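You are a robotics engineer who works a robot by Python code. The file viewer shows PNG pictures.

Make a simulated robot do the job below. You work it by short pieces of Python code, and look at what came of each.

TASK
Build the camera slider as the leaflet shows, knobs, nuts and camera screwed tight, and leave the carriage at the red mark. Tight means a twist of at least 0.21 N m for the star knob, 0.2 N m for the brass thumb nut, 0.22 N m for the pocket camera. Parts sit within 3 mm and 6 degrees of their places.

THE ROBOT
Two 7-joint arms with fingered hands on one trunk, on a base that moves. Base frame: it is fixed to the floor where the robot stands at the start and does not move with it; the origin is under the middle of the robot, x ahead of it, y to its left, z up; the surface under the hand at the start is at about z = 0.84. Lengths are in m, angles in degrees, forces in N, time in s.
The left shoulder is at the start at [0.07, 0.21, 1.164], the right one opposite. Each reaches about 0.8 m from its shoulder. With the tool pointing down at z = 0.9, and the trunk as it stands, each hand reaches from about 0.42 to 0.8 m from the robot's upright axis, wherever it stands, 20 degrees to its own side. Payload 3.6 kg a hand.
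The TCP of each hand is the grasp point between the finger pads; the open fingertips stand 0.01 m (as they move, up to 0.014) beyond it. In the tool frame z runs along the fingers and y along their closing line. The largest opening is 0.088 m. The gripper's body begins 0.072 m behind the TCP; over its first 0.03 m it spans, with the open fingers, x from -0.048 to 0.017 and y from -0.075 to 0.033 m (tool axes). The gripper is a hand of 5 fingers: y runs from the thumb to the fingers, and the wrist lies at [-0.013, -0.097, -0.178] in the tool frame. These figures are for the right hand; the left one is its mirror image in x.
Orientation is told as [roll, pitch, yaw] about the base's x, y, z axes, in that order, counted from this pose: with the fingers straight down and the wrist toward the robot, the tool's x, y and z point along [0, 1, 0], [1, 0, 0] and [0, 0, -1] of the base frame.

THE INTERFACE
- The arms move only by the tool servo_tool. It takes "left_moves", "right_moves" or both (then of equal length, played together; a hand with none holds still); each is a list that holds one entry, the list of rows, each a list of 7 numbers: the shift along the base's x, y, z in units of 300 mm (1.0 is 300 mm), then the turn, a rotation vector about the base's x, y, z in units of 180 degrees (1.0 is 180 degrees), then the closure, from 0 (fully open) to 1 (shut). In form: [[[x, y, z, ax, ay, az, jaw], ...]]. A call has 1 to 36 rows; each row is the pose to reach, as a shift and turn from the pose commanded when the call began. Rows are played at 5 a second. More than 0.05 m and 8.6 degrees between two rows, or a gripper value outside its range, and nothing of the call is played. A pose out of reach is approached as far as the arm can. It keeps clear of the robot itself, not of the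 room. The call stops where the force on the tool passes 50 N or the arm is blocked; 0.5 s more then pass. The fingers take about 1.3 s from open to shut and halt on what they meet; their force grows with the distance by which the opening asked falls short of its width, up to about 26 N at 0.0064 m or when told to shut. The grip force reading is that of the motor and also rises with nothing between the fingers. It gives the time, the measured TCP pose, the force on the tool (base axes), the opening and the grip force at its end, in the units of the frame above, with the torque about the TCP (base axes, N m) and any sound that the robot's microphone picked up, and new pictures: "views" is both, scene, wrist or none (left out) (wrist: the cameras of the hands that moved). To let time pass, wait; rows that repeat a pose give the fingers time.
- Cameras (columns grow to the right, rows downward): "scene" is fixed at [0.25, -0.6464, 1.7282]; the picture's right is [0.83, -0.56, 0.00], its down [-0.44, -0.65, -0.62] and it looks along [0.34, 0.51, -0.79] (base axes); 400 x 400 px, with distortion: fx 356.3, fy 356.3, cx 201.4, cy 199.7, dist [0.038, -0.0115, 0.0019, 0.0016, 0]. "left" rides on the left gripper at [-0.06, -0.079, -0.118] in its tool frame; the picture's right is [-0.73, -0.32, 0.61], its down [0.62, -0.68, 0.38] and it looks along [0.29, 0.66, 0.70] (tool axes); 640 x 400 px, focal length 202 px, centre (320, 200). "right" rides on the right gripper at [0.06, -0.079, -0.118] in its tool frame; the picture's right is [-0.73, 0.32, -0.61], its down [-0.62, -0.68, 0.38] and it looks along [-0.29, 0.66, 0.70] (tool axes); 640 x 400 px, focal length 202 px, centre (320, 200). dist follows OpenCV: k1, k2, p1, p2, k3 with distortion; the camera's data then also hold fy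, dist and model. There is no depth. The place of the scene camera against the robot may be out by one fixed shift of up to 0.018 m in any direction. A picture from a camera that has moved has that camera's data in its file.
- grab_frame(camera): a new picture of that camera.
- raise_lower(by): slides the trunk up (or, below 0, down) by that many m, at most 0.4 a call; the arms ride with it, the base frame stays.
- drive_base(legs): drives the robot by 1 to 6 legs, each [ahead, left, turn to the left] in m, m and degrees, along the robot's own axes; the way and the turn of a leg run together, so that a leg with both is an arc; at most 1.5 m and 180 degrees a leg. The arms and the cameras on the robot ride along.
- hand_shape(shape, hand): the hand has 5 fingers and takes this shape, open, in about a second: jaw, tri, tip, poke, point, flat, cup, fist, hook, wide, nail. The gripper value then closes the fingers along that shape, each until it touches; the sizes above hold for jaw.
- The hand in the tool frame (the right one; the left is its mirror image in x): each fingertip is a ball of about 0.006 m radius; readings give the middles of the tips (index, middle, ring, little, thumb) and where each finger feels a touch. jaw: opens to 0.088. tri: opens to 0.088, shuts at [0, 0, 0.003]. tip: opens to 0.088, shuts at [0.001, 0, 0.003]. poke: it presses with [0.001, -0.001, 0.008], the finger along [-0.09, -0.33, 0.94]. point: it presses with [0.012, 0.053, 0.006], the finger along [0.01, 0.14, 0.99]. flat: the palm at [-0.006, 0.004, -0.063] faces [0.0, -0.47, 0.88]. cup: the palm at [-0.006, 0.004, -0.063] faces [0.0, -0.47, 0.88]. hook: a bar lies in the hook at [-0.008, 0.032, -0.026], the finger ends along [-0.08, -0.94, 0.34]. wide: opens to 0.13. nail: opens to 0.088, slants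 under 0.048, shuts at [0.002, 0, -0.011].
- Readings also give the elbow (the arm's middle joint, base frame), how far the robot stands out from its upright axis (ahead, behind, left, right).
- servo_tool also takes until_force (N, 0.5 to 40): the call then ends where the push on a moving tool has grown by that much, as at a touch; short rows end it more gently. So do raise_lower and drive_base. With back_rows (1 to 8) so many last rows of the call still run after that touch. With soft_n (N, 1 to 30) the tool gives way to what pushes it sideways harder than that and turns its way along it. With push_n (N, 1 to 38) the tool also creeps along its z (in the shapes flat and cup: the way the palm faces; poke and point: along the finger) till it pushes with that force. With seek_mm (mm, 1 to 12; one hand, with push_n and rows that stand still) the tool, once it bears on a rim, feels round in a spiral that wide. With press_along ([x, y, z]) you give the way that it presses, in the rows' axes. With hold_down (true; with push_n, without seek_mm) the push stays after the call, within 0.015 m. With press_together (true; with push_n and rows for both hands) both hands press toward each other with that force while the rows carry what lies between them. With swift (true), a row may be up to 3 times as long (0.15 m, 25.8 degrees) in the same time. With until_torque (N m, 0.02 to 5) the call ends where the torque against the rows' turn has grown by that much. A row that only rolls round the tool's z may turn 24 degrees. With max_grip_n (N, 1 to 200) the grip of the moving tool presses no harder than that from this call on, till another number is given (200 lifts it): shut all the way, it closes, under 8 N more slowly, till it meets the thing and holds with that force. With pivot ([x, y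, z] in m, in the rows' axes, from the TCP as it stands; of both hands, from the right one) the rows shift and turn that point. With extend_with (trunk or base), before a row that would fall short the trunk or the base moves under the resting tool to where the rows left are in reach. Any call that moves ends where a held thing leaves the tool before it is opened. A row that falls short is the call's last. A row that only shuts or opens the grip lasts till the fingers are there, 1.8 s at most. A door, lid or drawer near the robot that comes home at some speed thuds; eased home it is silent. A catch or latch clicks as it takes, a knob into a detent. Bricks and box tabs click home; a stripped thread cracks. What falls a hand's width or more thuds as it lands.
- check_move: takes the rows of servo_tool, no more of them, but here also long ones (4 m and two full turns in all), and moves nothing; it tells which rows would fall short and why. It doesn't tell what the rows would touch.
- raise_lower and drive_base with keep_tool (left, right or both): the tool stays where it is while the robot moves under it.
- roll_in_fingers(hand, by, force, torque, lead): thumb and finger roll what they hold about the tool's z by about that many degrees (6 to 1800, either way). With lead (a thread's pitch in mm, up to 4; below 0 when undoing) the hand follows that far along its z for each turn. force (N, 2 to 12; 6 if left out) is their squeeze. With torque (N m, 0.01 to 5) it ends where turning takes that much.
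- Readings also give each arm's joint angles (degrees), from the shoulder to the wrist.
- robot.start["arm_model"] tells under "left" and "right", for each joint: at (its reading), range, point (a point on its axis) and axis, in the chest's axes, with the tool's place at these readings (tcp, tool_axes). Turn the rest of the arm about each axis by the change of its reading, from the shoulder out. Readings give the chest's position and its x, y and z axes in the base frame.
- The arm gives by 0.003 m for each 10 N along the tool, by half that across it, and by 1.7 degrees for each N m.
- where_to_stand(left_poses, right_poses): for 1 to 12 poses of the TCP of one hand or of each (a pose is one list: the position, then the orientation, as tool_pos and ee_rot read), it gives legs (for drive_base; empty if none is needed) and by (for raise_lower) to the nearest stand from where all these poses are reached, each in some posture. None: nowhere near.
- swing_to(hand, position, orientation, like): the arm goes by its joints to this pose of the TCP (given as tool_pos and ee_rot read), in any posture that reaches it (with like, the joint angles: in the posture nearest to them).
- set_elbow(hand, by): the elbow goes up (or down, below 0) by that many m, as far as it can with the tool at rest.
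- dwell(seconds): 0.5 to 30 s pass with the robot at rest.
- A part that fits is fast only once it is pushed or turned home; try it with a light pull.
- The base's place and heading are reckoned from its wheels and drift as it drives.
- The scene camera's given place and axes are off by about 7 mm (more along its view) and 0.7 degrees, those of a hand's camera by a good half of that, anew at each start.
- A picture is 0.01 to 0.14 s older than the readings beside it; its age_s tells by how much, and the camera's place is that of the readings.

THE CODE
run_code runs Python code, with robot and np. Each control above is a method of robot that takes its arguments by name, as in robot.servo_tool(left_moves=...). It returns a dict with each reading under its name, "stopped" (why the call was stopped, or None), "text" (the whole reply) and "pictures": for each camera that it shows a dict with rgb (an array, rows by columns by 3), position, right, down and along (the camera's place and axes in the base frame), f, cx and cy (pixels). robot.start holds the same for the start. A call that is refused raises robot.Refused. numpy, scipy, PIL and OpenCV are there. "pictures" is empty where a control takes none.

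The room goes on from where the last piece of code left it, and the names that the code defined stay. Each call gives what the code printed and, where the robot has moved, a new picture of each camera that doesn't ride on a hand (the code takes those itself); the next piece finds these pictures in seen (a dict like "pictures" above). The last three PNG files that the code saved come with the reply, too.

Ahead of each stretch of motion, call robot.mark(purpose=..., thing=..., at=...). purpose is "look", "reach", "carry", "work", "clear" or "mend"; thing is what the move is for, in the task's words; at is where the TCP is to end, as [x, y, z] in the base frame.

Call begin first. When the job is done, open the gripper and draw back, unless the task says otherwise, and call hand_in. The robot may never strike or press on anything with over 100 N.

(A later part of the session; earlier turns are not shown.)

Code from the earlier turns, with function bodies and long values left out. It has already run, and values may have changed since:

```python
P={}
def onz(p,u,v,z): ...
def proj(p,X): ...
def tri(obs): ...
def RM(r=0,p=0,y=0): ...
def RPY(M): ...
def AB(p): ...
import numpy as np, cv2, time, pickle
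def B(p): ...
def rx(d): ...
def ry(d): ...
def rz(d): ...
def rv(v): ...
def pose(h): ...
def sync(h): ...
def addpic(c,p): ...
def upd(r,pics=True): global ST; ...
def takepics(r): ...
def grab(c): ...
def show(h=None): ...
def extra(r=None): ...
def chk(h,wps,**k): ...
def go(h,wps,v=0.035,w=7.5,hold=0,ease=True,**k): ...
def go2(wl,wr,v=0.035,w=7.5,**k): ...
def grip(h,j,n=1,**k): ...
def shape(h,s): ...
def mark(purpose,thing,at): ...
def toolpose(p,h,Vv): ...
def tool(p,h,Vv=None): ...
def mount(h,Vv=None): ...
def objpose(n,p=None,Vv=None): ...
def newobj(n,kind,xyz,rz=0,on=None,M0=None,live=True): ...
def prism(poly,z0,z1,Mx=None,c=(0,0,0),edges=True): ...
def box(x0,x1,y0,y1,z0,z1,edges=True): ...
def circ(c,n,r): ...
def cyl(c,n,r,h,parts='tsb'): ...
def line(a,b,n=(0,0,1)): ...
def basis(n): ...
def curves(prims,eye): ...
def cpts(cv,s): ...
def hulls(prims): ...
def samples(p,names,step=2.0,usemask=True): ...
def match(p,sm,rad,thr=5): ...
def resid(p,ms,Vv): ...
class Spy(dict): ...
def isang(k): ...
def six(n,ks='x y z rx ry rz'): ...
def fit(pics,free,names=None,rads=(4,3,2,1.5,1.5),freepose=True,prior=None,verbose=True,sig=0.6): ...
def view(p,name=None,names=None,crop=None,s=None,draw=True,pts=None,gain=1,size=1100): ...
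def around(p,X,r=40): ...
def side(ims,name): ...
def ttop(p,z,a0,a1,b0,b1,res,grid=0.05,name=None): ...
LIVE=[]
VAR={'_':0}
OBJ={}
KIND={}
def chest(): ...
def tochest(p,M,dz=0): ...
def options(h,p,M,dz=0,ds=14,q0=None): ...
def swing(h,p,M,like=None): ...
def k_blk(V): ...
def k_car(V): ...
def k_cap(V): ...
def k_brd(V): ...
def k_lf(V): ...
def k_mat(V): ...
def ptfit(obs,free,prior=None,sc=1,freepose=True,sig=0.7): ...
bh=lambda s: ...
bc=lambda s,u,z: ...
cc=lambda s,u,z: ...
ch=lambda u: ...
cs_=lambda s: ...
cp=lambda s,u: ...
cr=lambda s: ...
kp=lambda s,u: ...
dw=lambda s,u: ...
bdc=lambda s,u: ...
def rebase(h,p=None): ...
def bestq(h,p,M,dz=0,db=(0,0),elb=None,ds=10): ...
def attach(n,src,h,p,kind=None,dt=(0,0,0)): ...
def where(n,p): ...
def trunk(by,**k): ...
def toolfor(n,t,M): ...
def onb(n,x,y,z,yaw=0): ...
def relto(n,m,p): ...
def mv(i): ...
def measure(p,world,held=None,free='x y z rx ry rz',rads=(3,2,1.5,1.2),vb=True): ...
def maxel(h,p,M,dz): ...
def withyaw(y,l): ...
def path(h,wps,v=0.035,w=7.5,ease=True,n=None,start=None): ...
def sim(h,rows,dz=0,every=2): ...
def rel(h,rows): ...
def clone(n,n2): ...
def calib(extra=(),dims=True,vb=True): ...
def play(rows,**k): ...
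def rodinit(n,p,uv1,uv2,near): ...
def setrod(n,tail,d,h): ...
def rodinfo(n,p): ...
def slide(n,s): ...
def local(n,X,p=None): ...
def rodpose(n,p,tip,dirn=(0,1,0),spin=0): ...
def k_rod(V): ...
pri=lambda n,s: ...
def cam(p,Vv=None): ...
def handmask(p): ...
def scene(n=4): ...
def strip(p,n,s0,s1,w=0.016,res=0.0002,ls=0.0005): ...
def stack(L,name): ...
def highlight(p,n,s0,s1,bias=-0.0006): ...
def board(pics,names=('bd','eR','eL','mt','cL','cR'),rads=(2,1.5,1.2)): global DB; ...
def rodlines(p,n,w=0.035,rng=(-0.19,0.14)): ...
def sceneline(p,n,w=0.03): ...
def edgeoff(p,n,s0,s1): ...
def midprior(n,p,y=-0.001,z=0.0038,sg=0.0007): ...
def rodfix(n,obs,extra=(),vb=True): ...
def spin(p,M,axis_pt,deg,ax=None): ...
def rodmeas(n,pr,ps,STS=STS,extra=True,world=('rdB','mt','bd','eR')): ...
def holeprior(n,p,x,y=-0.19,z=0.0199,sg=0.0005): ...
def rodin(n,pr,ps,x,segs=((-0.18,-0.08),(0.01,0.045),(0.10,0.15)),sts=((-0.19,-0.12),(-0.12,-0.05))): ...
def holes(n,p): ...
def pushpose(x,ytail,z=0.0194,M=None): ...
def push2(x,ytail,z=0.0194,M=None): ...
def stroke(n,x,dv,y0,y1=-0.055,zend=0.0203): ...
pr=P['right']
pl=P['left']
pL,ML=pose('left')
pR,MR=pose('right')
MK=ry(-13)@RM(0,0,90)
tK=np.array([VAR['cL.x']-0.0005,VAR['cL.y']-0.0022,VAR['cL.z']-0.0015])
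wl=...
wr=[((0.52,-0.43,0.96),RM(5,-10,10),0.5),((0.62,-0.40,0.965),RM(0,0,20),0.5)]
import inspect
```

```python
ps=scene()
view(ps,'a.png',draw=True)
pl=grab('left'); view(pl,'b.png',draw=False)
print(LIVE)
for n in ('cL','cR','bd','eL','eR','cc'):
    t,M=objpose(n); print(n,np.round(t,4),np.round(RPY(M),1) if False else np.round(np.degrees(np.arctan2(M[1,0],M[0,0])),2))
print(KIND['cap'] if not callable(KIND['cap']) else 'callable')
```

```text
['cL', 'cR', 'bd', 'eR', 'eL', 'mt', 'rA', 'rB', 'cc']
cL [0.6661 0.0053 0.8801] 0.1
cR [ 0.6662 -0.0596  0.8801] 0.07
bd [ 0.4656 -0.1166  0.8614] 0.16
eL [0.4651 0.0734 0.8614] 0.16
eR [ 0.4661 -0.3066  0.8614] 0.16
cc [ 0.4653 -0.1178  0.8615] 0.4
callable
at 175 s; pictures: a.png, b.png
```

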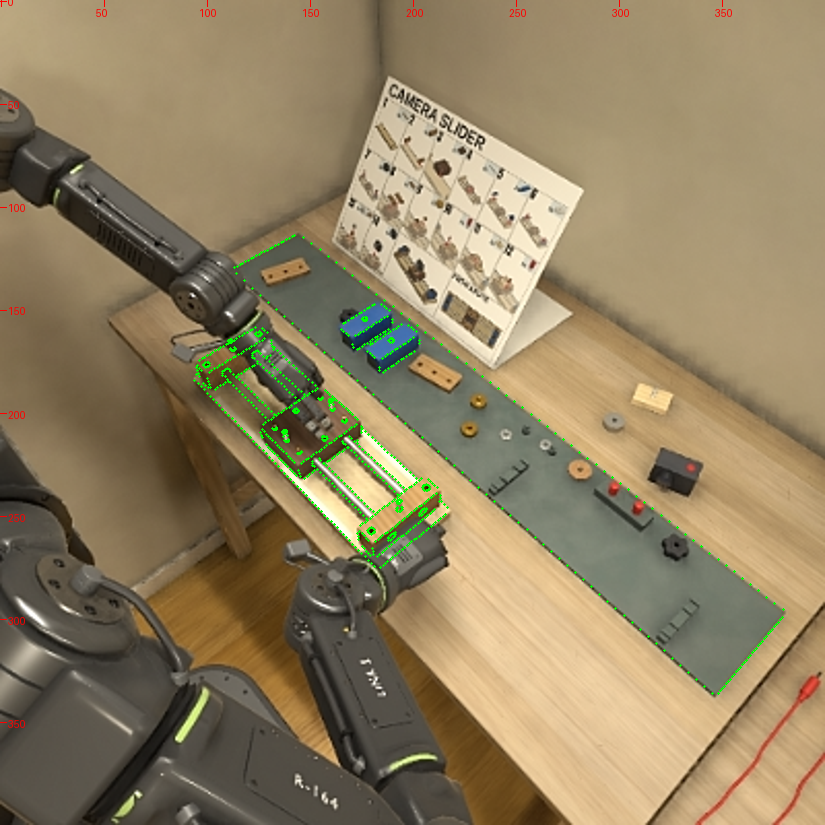

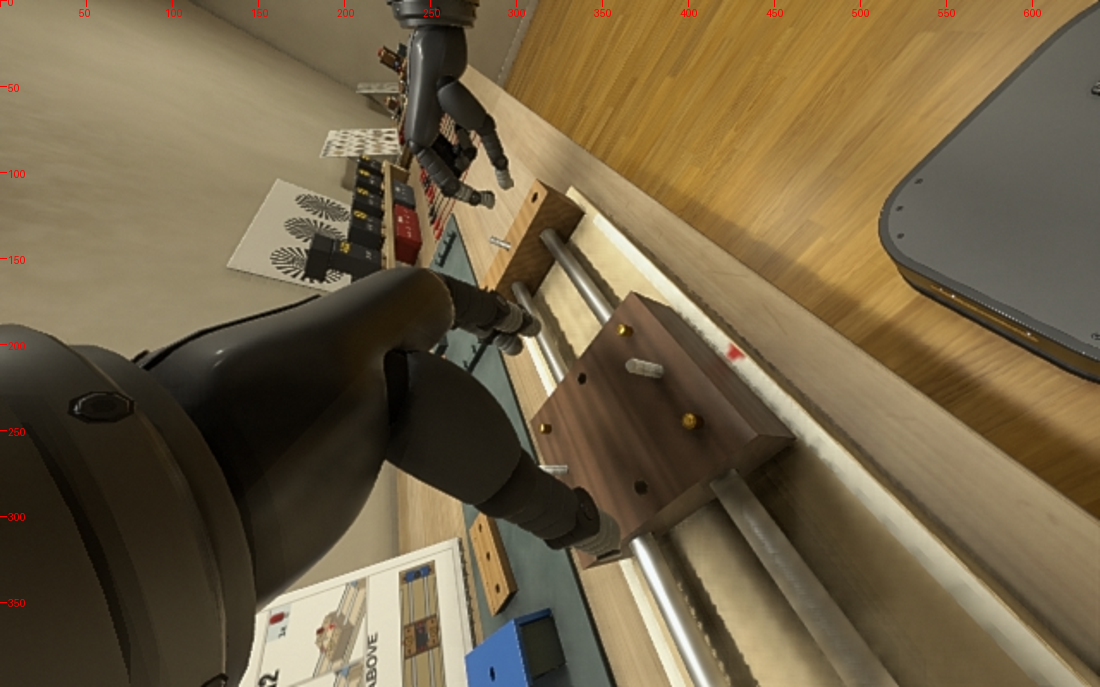

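```python
mark('reach','blue cap',tK)
r=go2(wl,wr,views='wrist')
pl=P['left']; pr=P['right']
view(pl,'a.png'); view(pr,'b.png',draw=False)
```

```text
left t 181.1 rd [0.6567 0.0032 0.9148] [-13.    0.1  89.9] cmd [0.6576 0.0031 0.9136] [-13.   0.  90.] F [1.1 1.2 0.4] T [ 0.02 -0.03  0.02] w 0.0507 ff 0.0 q [76, 14, -113, 52, 60, -80, 146] elb [0.38 0.05 1.22]
right t 181.1 rd [ 0.6192 -0.4002  0.9653] [ 0.  -0.4 20.4] cmd [ 0.62  -0.4    0.965] [ 0.  0. 20.] F [-1.6  0.1 -0.7] T [0.01 0.03 0.  ] w 0.0436 ff 0.1 q [71, 46, -93, 90, 54, -42, 38] elb [ 0.31 -0.62  1.23]
at 181 s; pictures: scene, a.png, b.png
```

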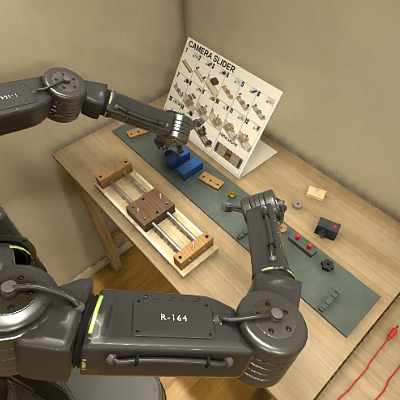

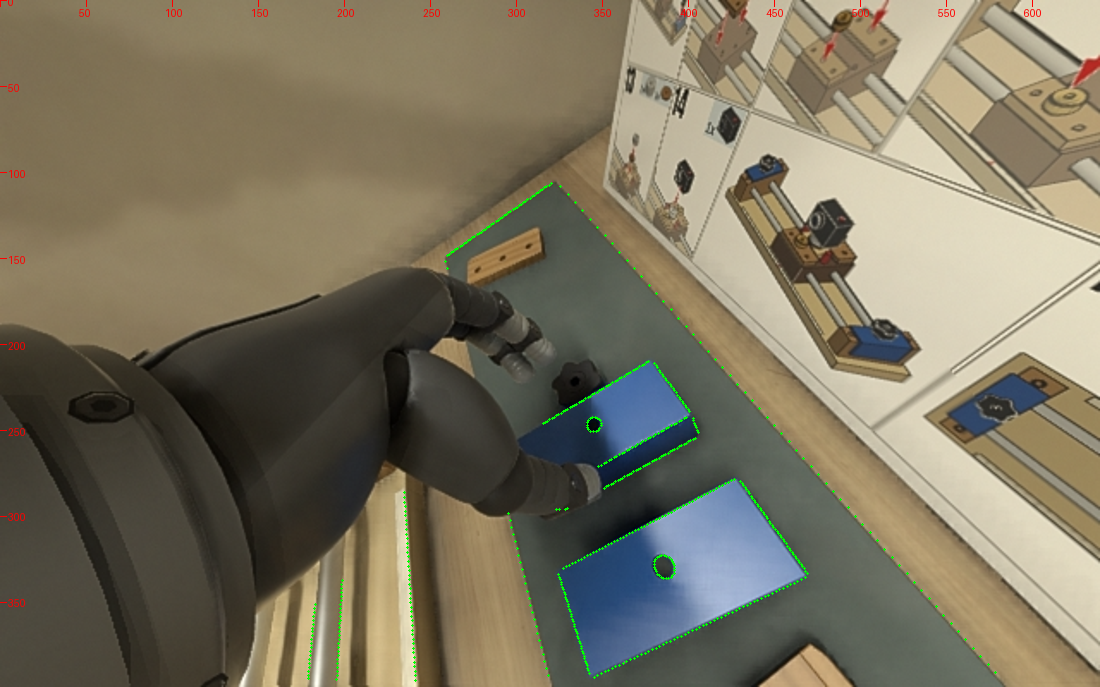

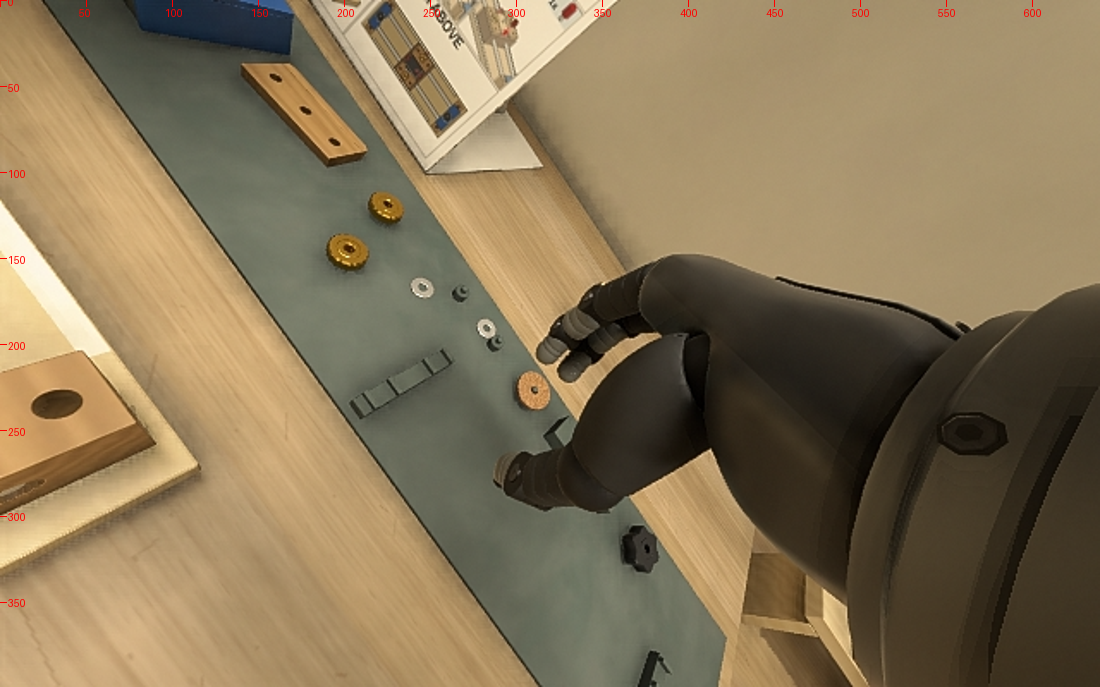

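```python
pl['objs']=list(LIVE)
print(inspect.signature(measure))
res=measure(pl,['cL','cR','mt'])
print(res)
print(where('cL',pl)[0] if False else '')
t,M=tool(pl,'left'); print(t,RPY(M))
view(pl,'a.png',crop=(270,170,480,400))
```

```text
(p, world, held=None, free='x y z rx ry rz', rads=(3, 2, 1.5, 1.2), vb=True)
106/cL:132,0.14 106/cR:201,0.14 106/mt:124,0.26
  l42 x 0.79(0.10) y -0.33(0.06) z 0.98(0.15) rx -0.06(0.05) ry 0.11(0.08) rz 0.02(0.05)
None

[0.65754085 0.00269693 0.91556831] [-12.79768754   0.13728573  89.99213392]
at 181 s; pictures: a.png
```

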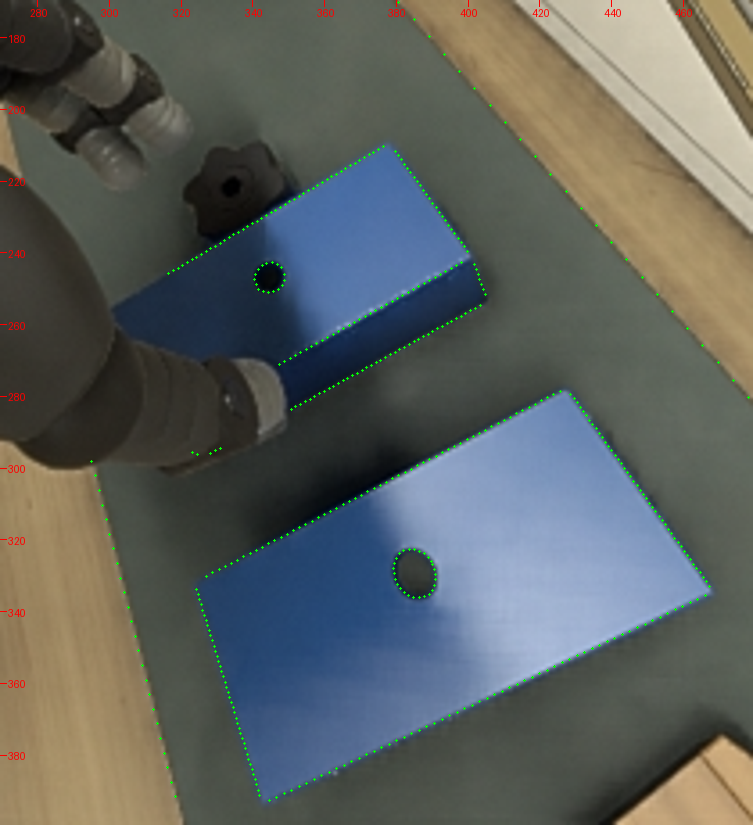

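```python
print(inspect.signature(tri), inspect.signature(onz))
for z in (0.855,0.86,0.865,0.87): print(z,onz(cam(pl),334,221.7,z), onz(cam(pr),376.5,319,z))
view(pr,'b.png',crop=(350,295,400,345),draw=False,gain=2)
view(pl,'a.png',crop=(310,200,360,250),draw=False,gain=2)
view(ps,'c.png',crop=(310,250,345,280),draw=False,gain=2)
```

```text
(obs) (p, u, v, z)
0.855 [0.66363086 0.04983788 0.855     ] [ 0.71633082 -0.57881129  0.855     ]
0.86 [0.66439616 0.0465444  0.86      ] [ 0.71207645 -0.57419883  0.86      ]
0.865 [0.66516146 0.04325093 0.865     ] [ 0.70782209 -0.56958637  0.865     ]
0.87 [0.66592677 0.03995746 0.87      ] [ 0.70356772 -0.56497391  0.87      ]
at 181 s; pictures: b.png, a.png, c.png
```

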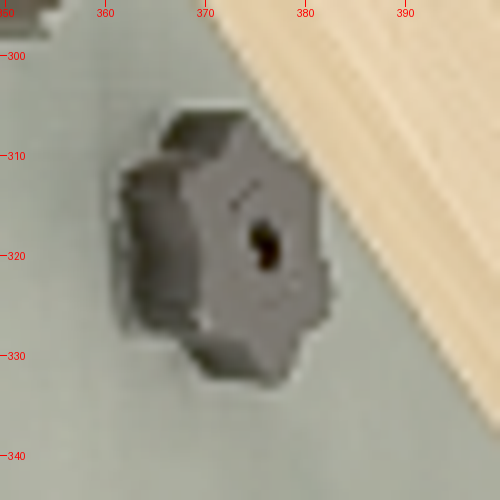

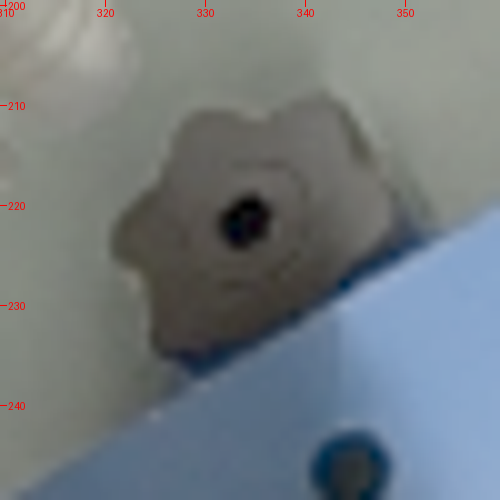

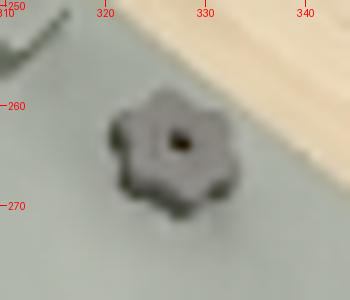

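```python
for z in (0.855,0.86,0.865,0.87): print(z,onz(cam(ps),327.4,263.6,z), onz(cam(pr),376.0,319,z))
```

```text
0.855 [ 0.71327858 -0.56650509  0.855     ] [ 0.71553896 -0.57797805  0.855     ]
0.86 [ 0.7100622  -0.56718533  0.86      ] [ 0.7113024  -0.57338433  0.86      ]
0.865 [ 0.70684582 -0.56786557  0.865     ] [ 0.70706584 -0.56879061  0.865     ]
0.87 [ 0.70362944 -0.5685458   0.87      ] [ 0.70282929 -0.56419689  0.87      ]
at 181 s; pictures: none, as the robot has not moved
```

```python
rebase('left',pl)
tK=np.array([0.6656,0.0031,0.8795])
mark('reach','blue cap',tK)
r=go('left',[(tK,MK,0.43)],v=0.012,until_force=4,views='wrist')
pl=P['left']; pl['objs']=list(LIVE)
measure(pl,['cL','cR','mt'])
t,M=tool(pl,'left'); print(t,RPY(M), r['stopped'])
view(pl,'a.png',crop=(250,130,480,400))
```

```text
rebase left [-0.  -0.4  1.9] [-0.14  0.2  -0.01]
left t 183.2 rd [0.665  0.0026 0.8767] [-13.1  -0.2  90. ] cmd [0.6656 0.0031 0.8795] [-13.   0.  90.] F [-1.  -0.3  0. ] T [-0.03  0.01  0.02] w 0.0507 ff 0.0 q [70, 7, -112, 36, 58, -75, 141] elb [0.38 0.01 1.19]
107/cL:119,0.17 107/cR:212,0.20 107/mt:128,0.27
  l43 x 0.99(0.06) y -0.03(0.04) z 0.76(0.10) rx 0.01(0.04) ry 0.10(0.08) rz -0.03(0.05)
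[0.66599958 0.00265715 0.87699602] [-12.96898213  -0.22441527  90.03164046] None
at 183 s; pictures: scene, a.png
```

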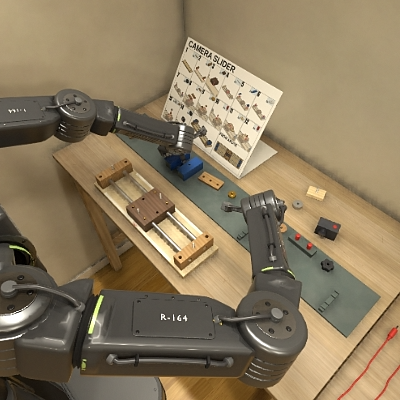

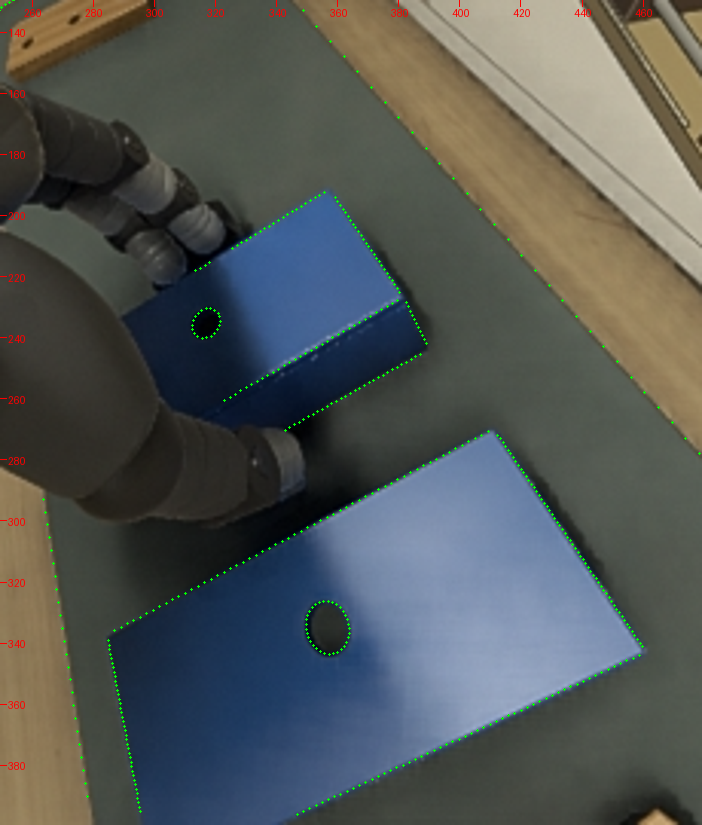

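```python
rebase('left',pl)
p0,M0=pose('left')
tg=np.array([0.6657,0.0029,0.8795])
r=play({'left':[(tg,MK,0.50),(tg,MK,0.55),(tg,MK,0.58),(tg,MK,1.0)]},max_grip_n=8,views='wrist')
pl=P['left']; pl['objs']=list(LIVE)
print(r['text'][-900:])
view(pl,'a.png',crop=(250,130,480,400))
```

```text
rebase left [ 0.4 -0.4 -2.5] [0.22 0.03 0.03]
left t 185.2 rd [0.6647 0.0029 0.8795] [-13.1  -0.3  90. ] cmd [0.6657 0.0029 0.8795] [-13.   0.  90.] F [-0.3 -0.1 -0.2] T [-0.03  0.03 -0.01] w 0.032 ff 7.4 q [71, 8, -112, 38, 58, -75, 141] elb [0.38 0.01 1.19]
  > left_mean force: [0.15, -0.03, 0.06] | left_touch: [[-0.0067, 0.0172, 0.0029], [0.0073, 0.0171, 0.0007], -, -, [0.0004, -0.0167, 0.002]] | right_mean force: [0.36, -0.07, 0.19]
8, -112.1, 37.6, 58.3, -75.3, 141.4]
left_elbow: [0.3696, 0.0683, 1.1923]
right_tool_pos: [0.6706, -0.3068, 0.9652]
right_ee_rot: [0.0, -0.4, 28.7]
right_ft_force: [0.8, -0.2, -0.2]
right_mean force: [0.36, -0.07, 0.19]
right_ft_torque: [0.01, -0.01, 0.0]
right_grip_width: 0.0436
right_finger_force: 0.0
right_shape: tri
right_fingertips: [[0.007, 0.0286, 0.003], [-0.0068, 0.0283, 0.0032], [-0.0213, -0.0054, -0.0458], [-0.0309, -0.0068, -0.0523], [0.0, -0.0292, 0.0024]]
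right_joint angles: [71.3, 46.3, -92.6, 89.5, 53.6, -41.6, 38.2]
right_elbow: [0.4015, -0.572, 1.2313]
left joints allow a turn about the tool's z of: [170.0, -10.0]
trunk travel left (down, up): [-0.844, 0.096]
robot x, y, heading: [0.0521, -0.2094, 8.6]
stands out: [0.69, 0.267, 0.299, 0.48]
chest position: [0.057, -0.2078, 1.3064]
chest axes: [[0.9888, 0.1493, -0.0036], [-0.1493, 0.9888, 0.0007], [0.0036, -0.0002, 1.0]]
at 185 s; pictures: scene, a.png
```

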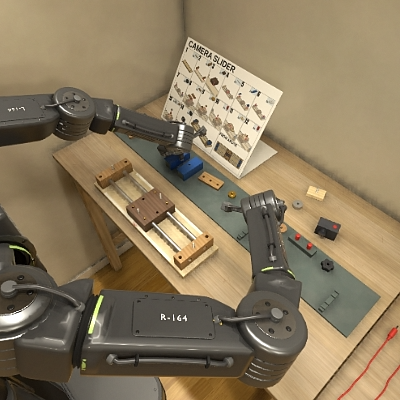

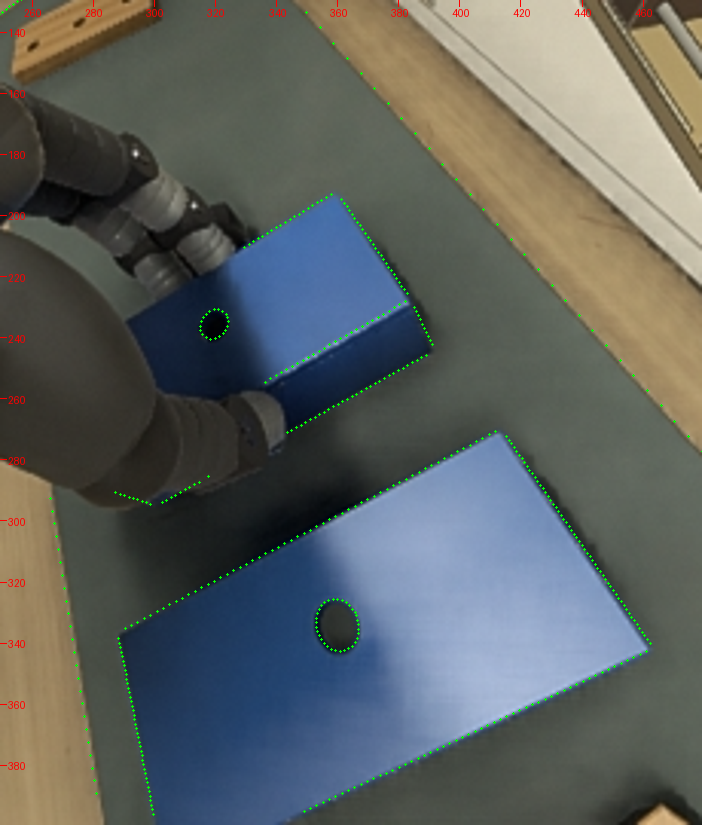

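```python
measure(pl,['cR','mt'])
fit([pl],six('cL','x y rz'),names=['cL'],rads=(2,1.5,1.2),freepose=False)
attach('hK','cL','left',pl)
LIVE.remove('cL') if 'cL' in LIVE else None
print(LIVE)
mark('carry','blue cap',onb('bd',0,0.19,0.06)[0])
r=trunk(0.05)
pl=grab('left'); pl['objs']=list(LIVE)
measure(pl,['cR','mt'],'hK')
view(pl,'a.png')
```

```text
108/cR:210,0.15 108/mt:127,0.34
  l44 x 0.39(0.09) y 0.06(0.04) z 0.78(0.13) rx -0.08(0.04) ry 0.07(0.08) rz 0.02(0.06)
108/cL:120,0.17
  cL x 666.02(0.09) y 5.57(0.12) rz 0.19(0.25)
['cR', 'bd', 'eR', 'eL', 'mt', 'rA', 'rB', 'cc', 'hK']
left t 186.4 rd [0.6646 0.0025 0.9301] [-13.   -0.2  90. ] cmd [0.6657 0.0029 0.9295] [-13.   0.  90.] F [ 0.9  1.1 -0.7] T [-0.03  0.01 -0.02] w 0.0274 ff 7.7 q [71, 8, -114, 38, 60, -75, 142] elb [0.38 0.01 1.25]
right t 186.4 rd [ 0.6207 -0.3997  1.0145] [ 0.  -0.4 20.4] cmd [ 0.62  -0.4    1.015] [ 0.  0. 20.] F [ 0.  -1.2  0. ] T [0.   0.01 0.05] w 0.0436 ff 0.0 q [72, 46, -94, 89, 54, -41, 39] elb [ 0.31 -0.62  1.28]
  > left_touch: [[-0.0066, 0.0188, 0.0041], [0.0052, 0.0189, -0.0023], -, -, [0.0001, -0.0163, 0.0014]]
[0.0567, -0.2084, 1.3564]
109/cR:190,0.11 109/mt:122,0.20
  l45 x 0.74(0.14) y 0.03(0.07) z 0.34(0.21) rx -0.06(0.05) ry 0.08(0.08) rz 0.00(0.06)
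109/hK:39,0.34
  hK x -3.66(0.47) y 0.69(0.60) z -3.63(0.97) rx 2.31(0.83) ry 7.35(1.64) rz -0.04(0.71)
at 186 s; pictures: scene, a.png
```

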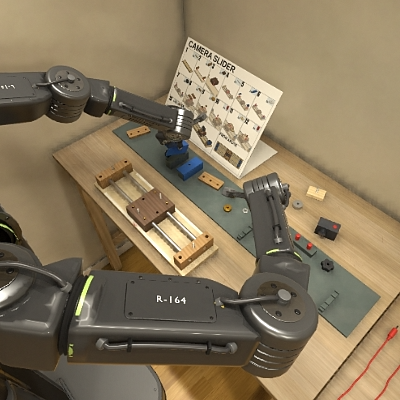

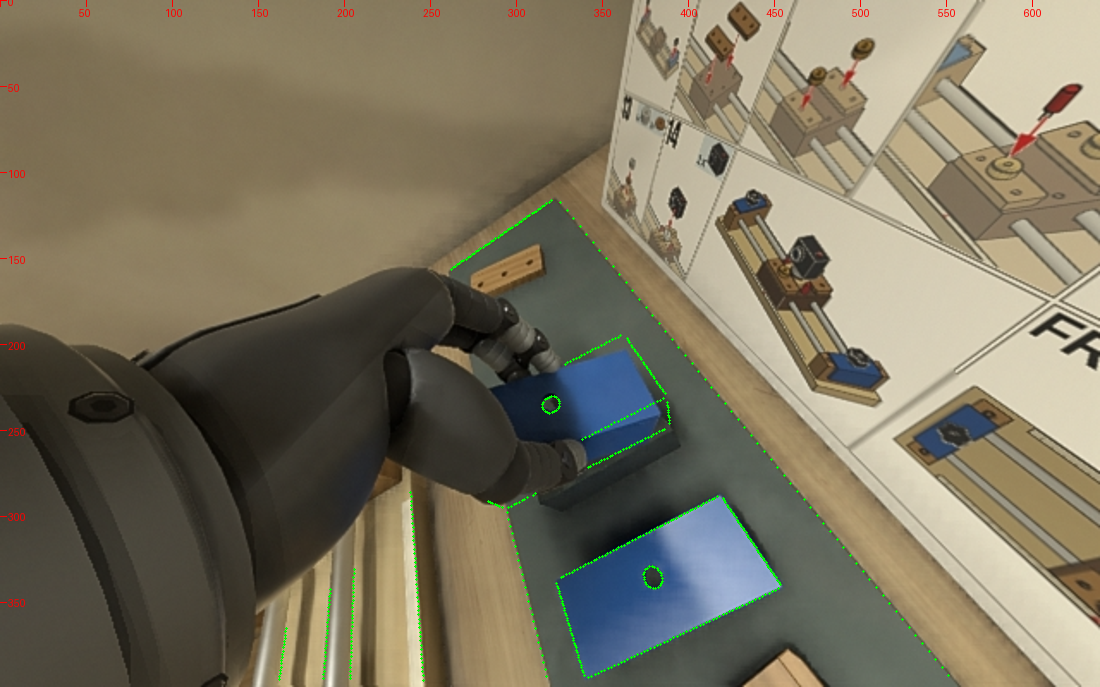

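```python
view(pl,'a.png',crop=(260,170,420,310),draw=False,gain=1.5)
ps=scene()
view(ps,'b.png',crop=(145,115,215,185),draw=False,gain=1.5)
pr=grab('right'); view(pr,'c.png',draw=False)
print(r['left_fingertips'], r['left_touch'])
```

```text
[[-0.0067, 0.0217, 0.0031], [0.0064, 0.0183, 0.0026], [0.0205, -0.004, -0.0541], [0.0305, -0.0068, -0.059], [0.0011, -0.0202, 0.0027]] [[-0.0066, 0.0188, 0.0041], [0.0052, 0.0189, -0.0023], None, None, [0.0001, -0.0163, 0.0014]]
at 186 s; pictures: a.png, b.png, c.png
```

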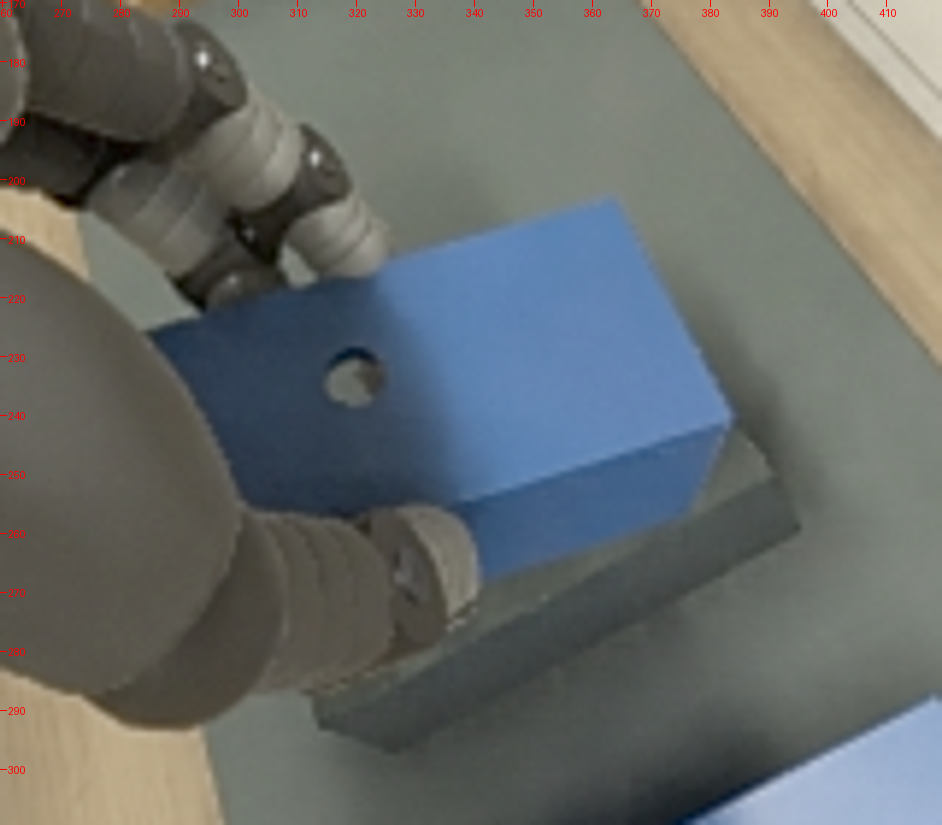

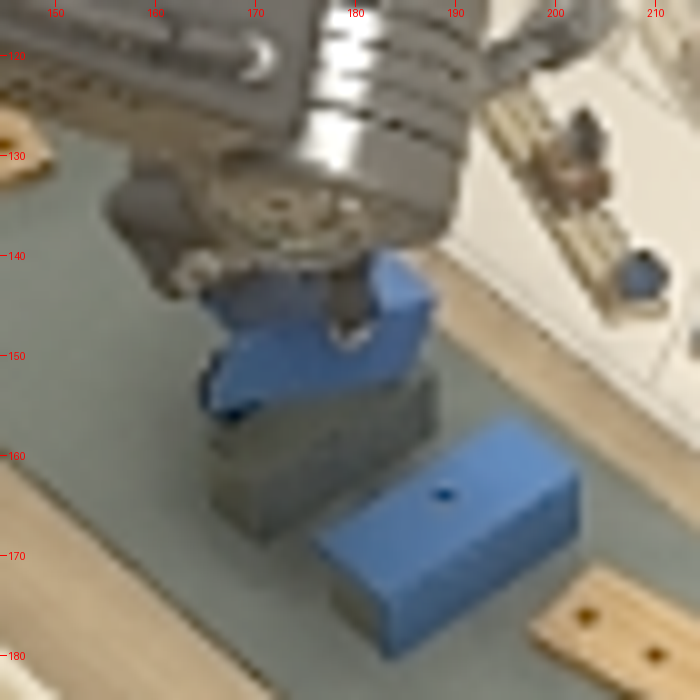

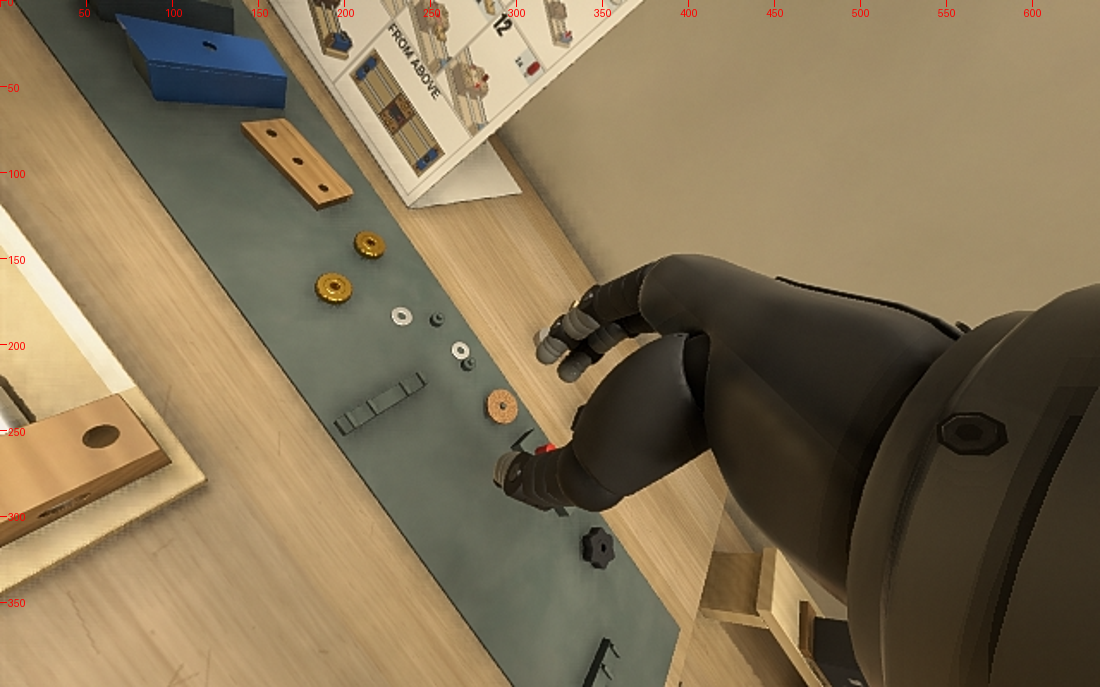

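```python
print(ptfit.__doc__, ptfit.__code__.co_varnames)
print({k:v for k,v in VAR.items() if k.startswith('hK')})
print(OBJ['hK'].keys() if hasattr(OBJ['hK'],'keys') else OBJ['hK'])
from scipy.optimize import least_squares
def solve6(n,p,pts,ks='x y z rx ry rz'):
    keys=[n+'.'+k for k in ks.split()]
    x0=np.array([VAR.get(k,0.) for k in keys])
    c=cam(p)
    def f(x):
        for k,v in zip(keys,x): VAR[k]=v
        t,M=objpose(n,p)
        return np.concatenate([proj(c,np.array([t+M@np.array(X)]))[0][:2]-np.array(uv) for X,uv in pts])
    s=least_squares(f,x0,diff_step=None,x_scale='jac')
    f(s.x); print(dict(zip(keys,np.round(s.x,4))),np.round(s.fun,1))
print(proj(cam(pl),np.array([[0.666,0.005,0.93]])))
```

```text
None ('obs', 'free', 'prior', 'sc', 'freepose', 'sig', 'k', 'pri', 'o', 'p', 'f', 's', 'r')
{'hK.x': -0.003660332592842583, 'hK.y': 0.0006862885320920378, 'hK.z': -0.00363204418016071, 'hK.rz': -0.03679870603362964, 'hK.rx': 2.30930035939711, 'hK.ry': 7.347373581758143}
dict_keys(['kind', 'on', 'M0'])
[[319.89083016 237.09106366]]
at 186 s; pictures: none, as the robot has not moved
```

```python
def solve6(n,p,pts,ks='x y z rx ry rz'):
    keys=[n+'.'+k for k in ks.split()]
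    sc=np.array([0.001 if k.split('.')[1] in 'xyz' else 1.0 for k in keys])
    x0=np.array([VAR.get(k,0.) for k in keys])
    c=cam(p)
    def f(x):
        for k,v in zip(keys,x0+x*sc): VAR[k]=v
        t,M=objpose(n,p)
        return np.concatenate([proj(c,np.array([t+M@np.array(X)]))[0][:2]-np.array(uv) for X,uv in pts]+[x*0.01])
    s=least_squares(f,np.zeros(len(keys)),diff_step=None)
    f(s.x); print({k:round(VAR[k],4) for k in keys},np.round(s.fun[:2*len(pts)],1))
solve6('hK',pl,[((0.042,0.01508,0),(363.7,203)),((0.042,-0.01955,0),(384,240)),((0.042,-0.01955,-0.0317),(376.5,256)),((0,0,0),(319.6,233.4))])
fit([pl],six('hK'),names=['hK'],rads=(2,1.5,1.2),freepose=False)
t,M=objpose('hK',pl); print(t,np.round(M,3), np.degrees(rv(M)) if False else '')
view(pl,'a.png',crop=(260,170,420,310),gain=1.5)
```

```text
{'hK.x': -0.002, 'hK.y': 0.0044, 'hK.z': -0.0002, 'hK.rx': 6.1337, 'hK.ry': 21.1391, 'hK.rz': -3.9749} [-0.  -0.3 -0.2  0.  -0.   0.2  0.2  0.1]
109/hK:99,0.07
  hK x -2.89(0.38) y 3.24(0.42) z -1.98(0.71) rx 6.06(0.32) ry 22.61(1.04) rz -3.70(0.55)
[0.66759752 0.00621046 0.9325535 ] [[ 0.92   0.076  0.386]
 [-0.04   0.994 -0.101]
 [-0.391  0.077  0.917]]
at 186 s; pictures: a.png
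```

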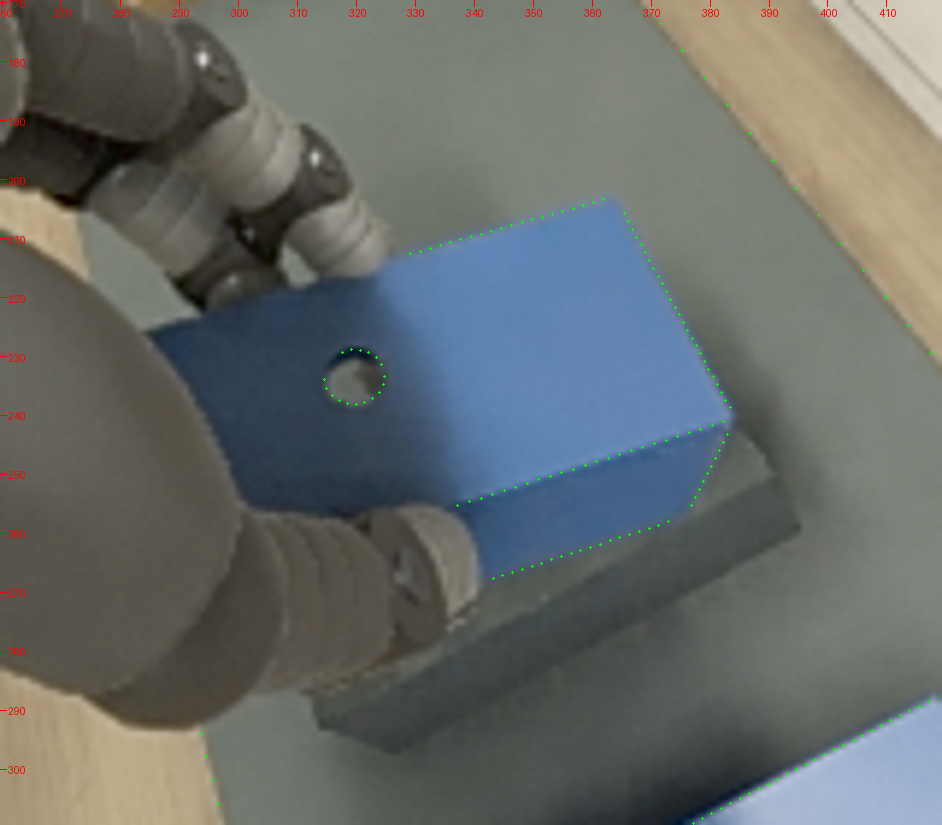

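```python
old={k:VAR[k] for k in six('hK')}
r=robot.dwell(seconds=1.0); upd(r)
print(r['left_grip_width'],r['left_finger_force'],r['left_fingertips'],r['left_touch'])
pl=grab('left'); pl['objs']=list(LIVE)
measure(pl,['cR','mt'],'hK')
print(old)
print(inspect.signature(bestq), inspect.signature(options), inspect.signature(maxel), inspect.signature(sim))
am=robot.start['arm_model']['left']
print([ (j['range']) for j in (am['joints'] if 'joints' in am else am)] if True else '')
```

```text
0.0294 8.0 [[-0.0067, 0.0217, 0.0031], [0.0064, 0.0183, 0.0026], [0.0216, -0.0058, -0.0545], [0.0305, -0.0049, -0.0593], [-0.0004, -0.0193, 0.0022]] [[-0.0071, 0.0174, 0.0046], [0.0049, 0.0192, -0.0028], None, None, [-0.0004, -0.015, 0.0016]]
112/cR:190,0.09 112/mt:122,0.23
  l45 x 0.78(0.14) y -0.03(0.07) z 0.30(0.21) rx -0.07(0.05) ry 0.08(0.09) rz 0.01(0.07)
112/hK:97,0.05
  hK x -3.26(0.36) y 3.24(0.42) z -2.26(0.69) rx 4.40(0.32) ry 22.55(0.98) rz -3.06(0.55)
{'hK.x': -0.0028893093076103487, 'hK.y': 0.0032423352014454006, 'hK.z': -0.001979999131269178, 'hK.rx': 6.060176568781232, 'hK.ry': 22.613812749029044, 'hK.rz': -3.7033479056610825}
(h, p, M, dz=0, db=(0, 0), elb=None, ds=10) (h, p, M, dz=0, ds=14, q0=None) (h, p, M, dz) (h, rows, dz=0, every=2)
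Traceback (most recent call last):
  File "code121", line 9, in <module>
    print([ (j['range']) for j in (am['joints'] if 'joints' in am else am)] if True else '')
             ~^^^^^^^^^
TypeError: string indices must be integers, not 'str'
at 187 s; pictures: scene
```

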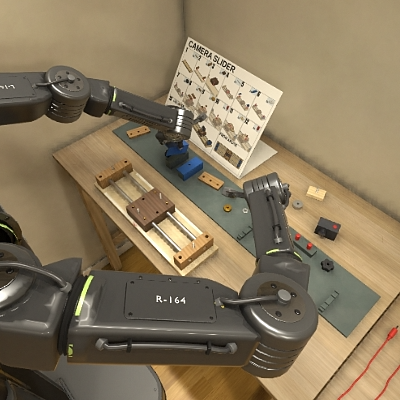

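```python
print(am.keys()); print(am['range'] if 'range' in am else am)
tS,MS=onb('bd',0,0.19,0.0398+0.003+0.012,180)
print(tS,np.round(MS,2))
for tilt in (0,8,15):
    tt,Mt=toolfor('hK',tS,ry(-tilt)@MS)
    print('tilt',tilt,np.round(tt,4),np.round(RPY(Mt),1), np.round(Mt[:,2],2))
    for dz in (0,0.04):
      for db in ((0,0),(0.045,-0.105),(0.09,-0.105)):
        print(dz,db,bestq('left',tt,Mt,dz,db,elb=0.245))
```

```text
dict_keys(['at', 'range', 'point', 'axis', 'slides', 'tcp', 'tool_axes'])
[[-66.0, 170.0], [-23.0, 147.0], [-147.0, 147.0], [2.0, 144.0], [-164.0, 164.0], [-81.0, 81.0], [-172.0, 172.0]]
[0.46506489 0.07343849 0.91621757] [[-1.  0.  0.]
 [-0. -1.  0.]
 [ 0.  0.  1.]]
tilt 0 [0.4663 0.077  0.9127] [-35.6   4.  -87.7] [-0.58  0.03 -0.81]
0 (0, 0) (-1, None, None)
0 (0.045, -0.105) (-1, None, None)
0 (0.09, -0.105) (-1, None, None)
0.04 (0, 0) (-1, None, None)
0.04 (0.045, -0.105) (-1, None, None)
0.04 (0.09, -0.105) (-1, None, None)
tilt 8 [0.4667 0.077  0.9129] [-27.6   3.7 -87.2] [-0.47  0.03 -0.88]
Traceback (most recent call last):
  File "code122", line 9, in <module>
    print(dz,db,bestq('left',tt,Mt,dz,db,elb=0.245))
                ~~~~~^^^^^^^^^^^^^^^^^^^^^^^^^^^^^^
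  File "code27", line 8, in bestq
    if abs(e[1])<0.17 or q[5]>60 or (elb and not elb(c+off+[0,0,dz]+Cm@e)): continue
                                                 ~~~^^^^^^^^^^^^^^^^^^^^^
TypeError: 'float' object is not callable
at 187 s; pictures: none, as the robot has not moved
```

```python
def TT(p): return rz(-8.3)@np.array(p)
print(B([1,0,0]))
EL=lambda e: TT(e)[1]<0.25
for tilt in (4,8,12,15,20):
    tt,Mt=toolfor('hK',tS,ry(-tilt)@MS)
    print('tilt',tilt,np.round(tt,4),np.round(RPY(Mt),1), np.round(Mt[:,2],2))
    for dz in (0,0.04):
      for db in ((0,0),(0.045,-0.105)):
        print(dz,db,bestq('left',tt,Mt,dz,db,elb=EL))
```

```text
[0.9895, 0.1444, 0.0]
tilt 4 [0.4665 0.077  0.9128] [-31.6   3.8 -87.4] [-0.53  0.03 -0.85]
0 (0, 0) (-1, None, None)
0 (0.045, -0.105) (-1, None, None)
0.04 (0, 0) (-1, None, None)
0.04 (0.045, -0.105) (-1, None, None)
tilt 8 [0.4667 0.077  0.9129] [-27.6   3.7 -87.2] [-0.47  0.03 -0.88]
0 (0, 0) (8, [73, 36, -129, 47, 156, -72, -94], [0.34, 0.16, 1.26])
0 (0.045, -0.105) (-1, None, None)
0.04 (0, 0) (4, [63, 29, -124, 30, 156, -77, -98], [0.33, 0.13, 1.26])
0.04 (0.045, -0.105) (-1, None, None)
tilt 12 [0.467 0.077 0.913] [-23.6   3.4 -86.9] [-0.4   0.03 -0.91]
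0 (0, 0) (13, [74, 40, -125, 54, 151, -67, -93], [0.33, 0.18, 1.27])
0 (0.045, -0.105) (8, [74, 49, -132, 50, 156, -73, -106], [0.34, 0.11, 1.28])
0.04 (0, 0) (-1, None, None)
0.04 (0.045, -0.105) (-1, None, None)
tilt 15 [0.4671 0.077  0.9131] [-20.6   3.3 -86.7] [-0.35  0.03 -0.93]
0 (0, 0) (0, [83, 36, -147, 58, -8, 60, 76], [0.34, 0.17, 1.3])
0 (0.045, -0.105) (-1, None, None)
0.04 (0, 0) (-1, None, None)
0.04 (0.045, -0.105) (-1, None, None)
tilt 20 [0.4674 0.077  0.9133] [-15.6   3.  -86.5] [-0.27  0.03 -0.96]
0 (0, 0) (24, [75, 47, -122, 65, -34, 57, 87], [0.31, 0.2, 1.28])
0 (0.045, -0.105) (-1, None, None)
0.04 (0, 0) (24, [69, 41, -122, 55, -30, 57, 81], [0.31, 0.18, 1.29])
0.04 (0.045, -0.105) (-1, None, None)
at 187 s; pictures: none, as the robot has not moved
```

```python
def capT(h,tilt=10,dy=0,rxx=2):
    t,M=onb('bd',0,0.19+dy,0.0398+h,180)
    return toolfor('hK',t,rx(rxx)@ry(-tilt)@M)
tH,MH=capT(0.048,dy=0.002)
print(tH,RPY(MH))
wp=[((0.655,0.02,0.96),RM(-14,0,75),1),((0.615,0.075,0.975),RM(-17,1,5),1),((0.55,0.06,0.975),RM(-20,2,-50),1),((0.485,0.074,0.965),RM(-24,3,-82),1),(tH,MH,1)]
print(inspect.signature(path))
print(chk('left',wp))
rows=path('left',wp)
print(len(rows)); sim('left',rows,0,2)
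# lowest point of fingers relative to the cap
t,M=capT(0.003)
for f in r['left_fingertips']: print(np.round(t+M@np.array(f)-onb('bd',0,0.19,0.0398)[0],4))
```

```text
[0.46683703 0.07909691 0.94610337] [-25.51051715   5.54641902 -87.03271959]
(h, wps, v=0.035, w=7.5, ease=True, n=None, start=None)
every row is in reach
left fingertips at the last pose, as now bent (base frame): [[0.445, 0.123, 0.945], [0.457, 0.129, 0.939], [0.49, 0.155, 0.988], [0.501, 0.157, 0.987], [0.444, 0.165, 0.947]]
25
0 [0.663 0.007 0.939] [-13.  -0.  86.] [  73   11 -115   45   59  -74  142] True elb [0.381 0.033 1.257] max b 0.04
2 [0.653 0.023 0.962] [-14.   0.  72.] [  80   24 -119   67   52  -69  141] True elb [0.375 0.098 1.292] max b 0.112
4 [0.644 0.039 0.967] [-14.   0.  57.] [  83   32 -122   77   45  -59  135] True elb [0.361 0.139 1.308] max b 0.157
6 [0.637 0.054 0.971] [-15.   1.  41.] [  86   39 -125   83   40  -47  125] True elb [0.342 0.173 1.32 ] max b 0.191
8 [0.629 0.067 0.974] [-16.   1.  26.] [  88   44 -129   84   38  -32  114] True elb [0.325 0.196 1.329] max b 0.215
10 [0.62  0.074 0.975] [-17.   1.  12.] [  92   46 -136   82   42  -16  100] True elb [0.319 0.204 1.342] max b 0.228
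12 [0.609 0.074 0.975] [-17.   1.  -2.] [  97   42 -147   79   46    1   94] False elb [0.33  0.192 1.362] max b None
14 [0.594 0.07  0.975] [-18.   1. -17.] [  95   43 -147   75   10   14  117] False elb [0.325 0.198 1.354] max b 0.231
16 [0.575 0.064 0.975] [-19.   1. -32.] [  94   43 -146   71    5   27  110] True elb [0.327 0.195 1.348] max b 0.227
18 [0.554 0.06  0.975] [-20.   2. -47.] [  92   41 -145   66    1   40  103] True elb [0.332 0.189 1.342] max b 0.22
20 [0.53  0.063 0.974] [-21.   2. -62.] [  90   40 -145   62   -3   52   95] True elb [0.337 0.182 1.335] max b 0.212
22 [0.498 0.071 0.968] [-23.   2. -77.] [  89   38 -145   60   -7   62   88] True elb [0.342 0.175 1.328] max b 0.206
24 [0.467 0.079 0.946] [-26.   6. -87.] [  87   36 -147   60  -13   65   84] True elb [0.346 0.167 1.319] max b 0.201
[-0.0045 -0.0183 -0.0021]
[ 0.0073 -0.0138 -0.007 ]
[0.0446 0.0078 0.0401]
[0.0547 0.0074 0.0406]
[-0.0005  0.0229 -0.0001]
at 187 s; pictures: scene
```

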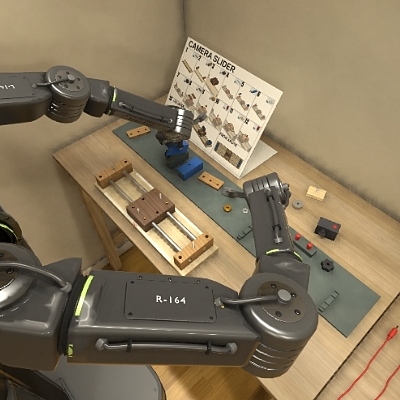

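```python
mark('carry','blue cap',tH)
r=go('left',wp,views='wrist')
pl=P['left']; pl['objs']=list(LIVE)
print(r['stopped'])
view(pl,'a.png')
```

```text
left t 193.1 rd [0.4645 0.0788 0.944 ] [-25.7   5.6 -86.8] cmd [0.4668 0.0791 0.9461] [-25.5   5.5 -87. ] F [ 0.3 -0.2 -0.4] T [-0.01  0.    0.02] w 0.0273 ff 8.3 q [66, 47, -99, 62, 127, -75, -77] elb [0.3  0.2  1.26]
  > left_touch: [[-0.0073, 0.0186, 0.0032], [0.0048, 0.0185, -0.0043], -, -, [-0.0007, -0.0159, 0.002]]
None
at 193 s; pictures: scene, a.png
```

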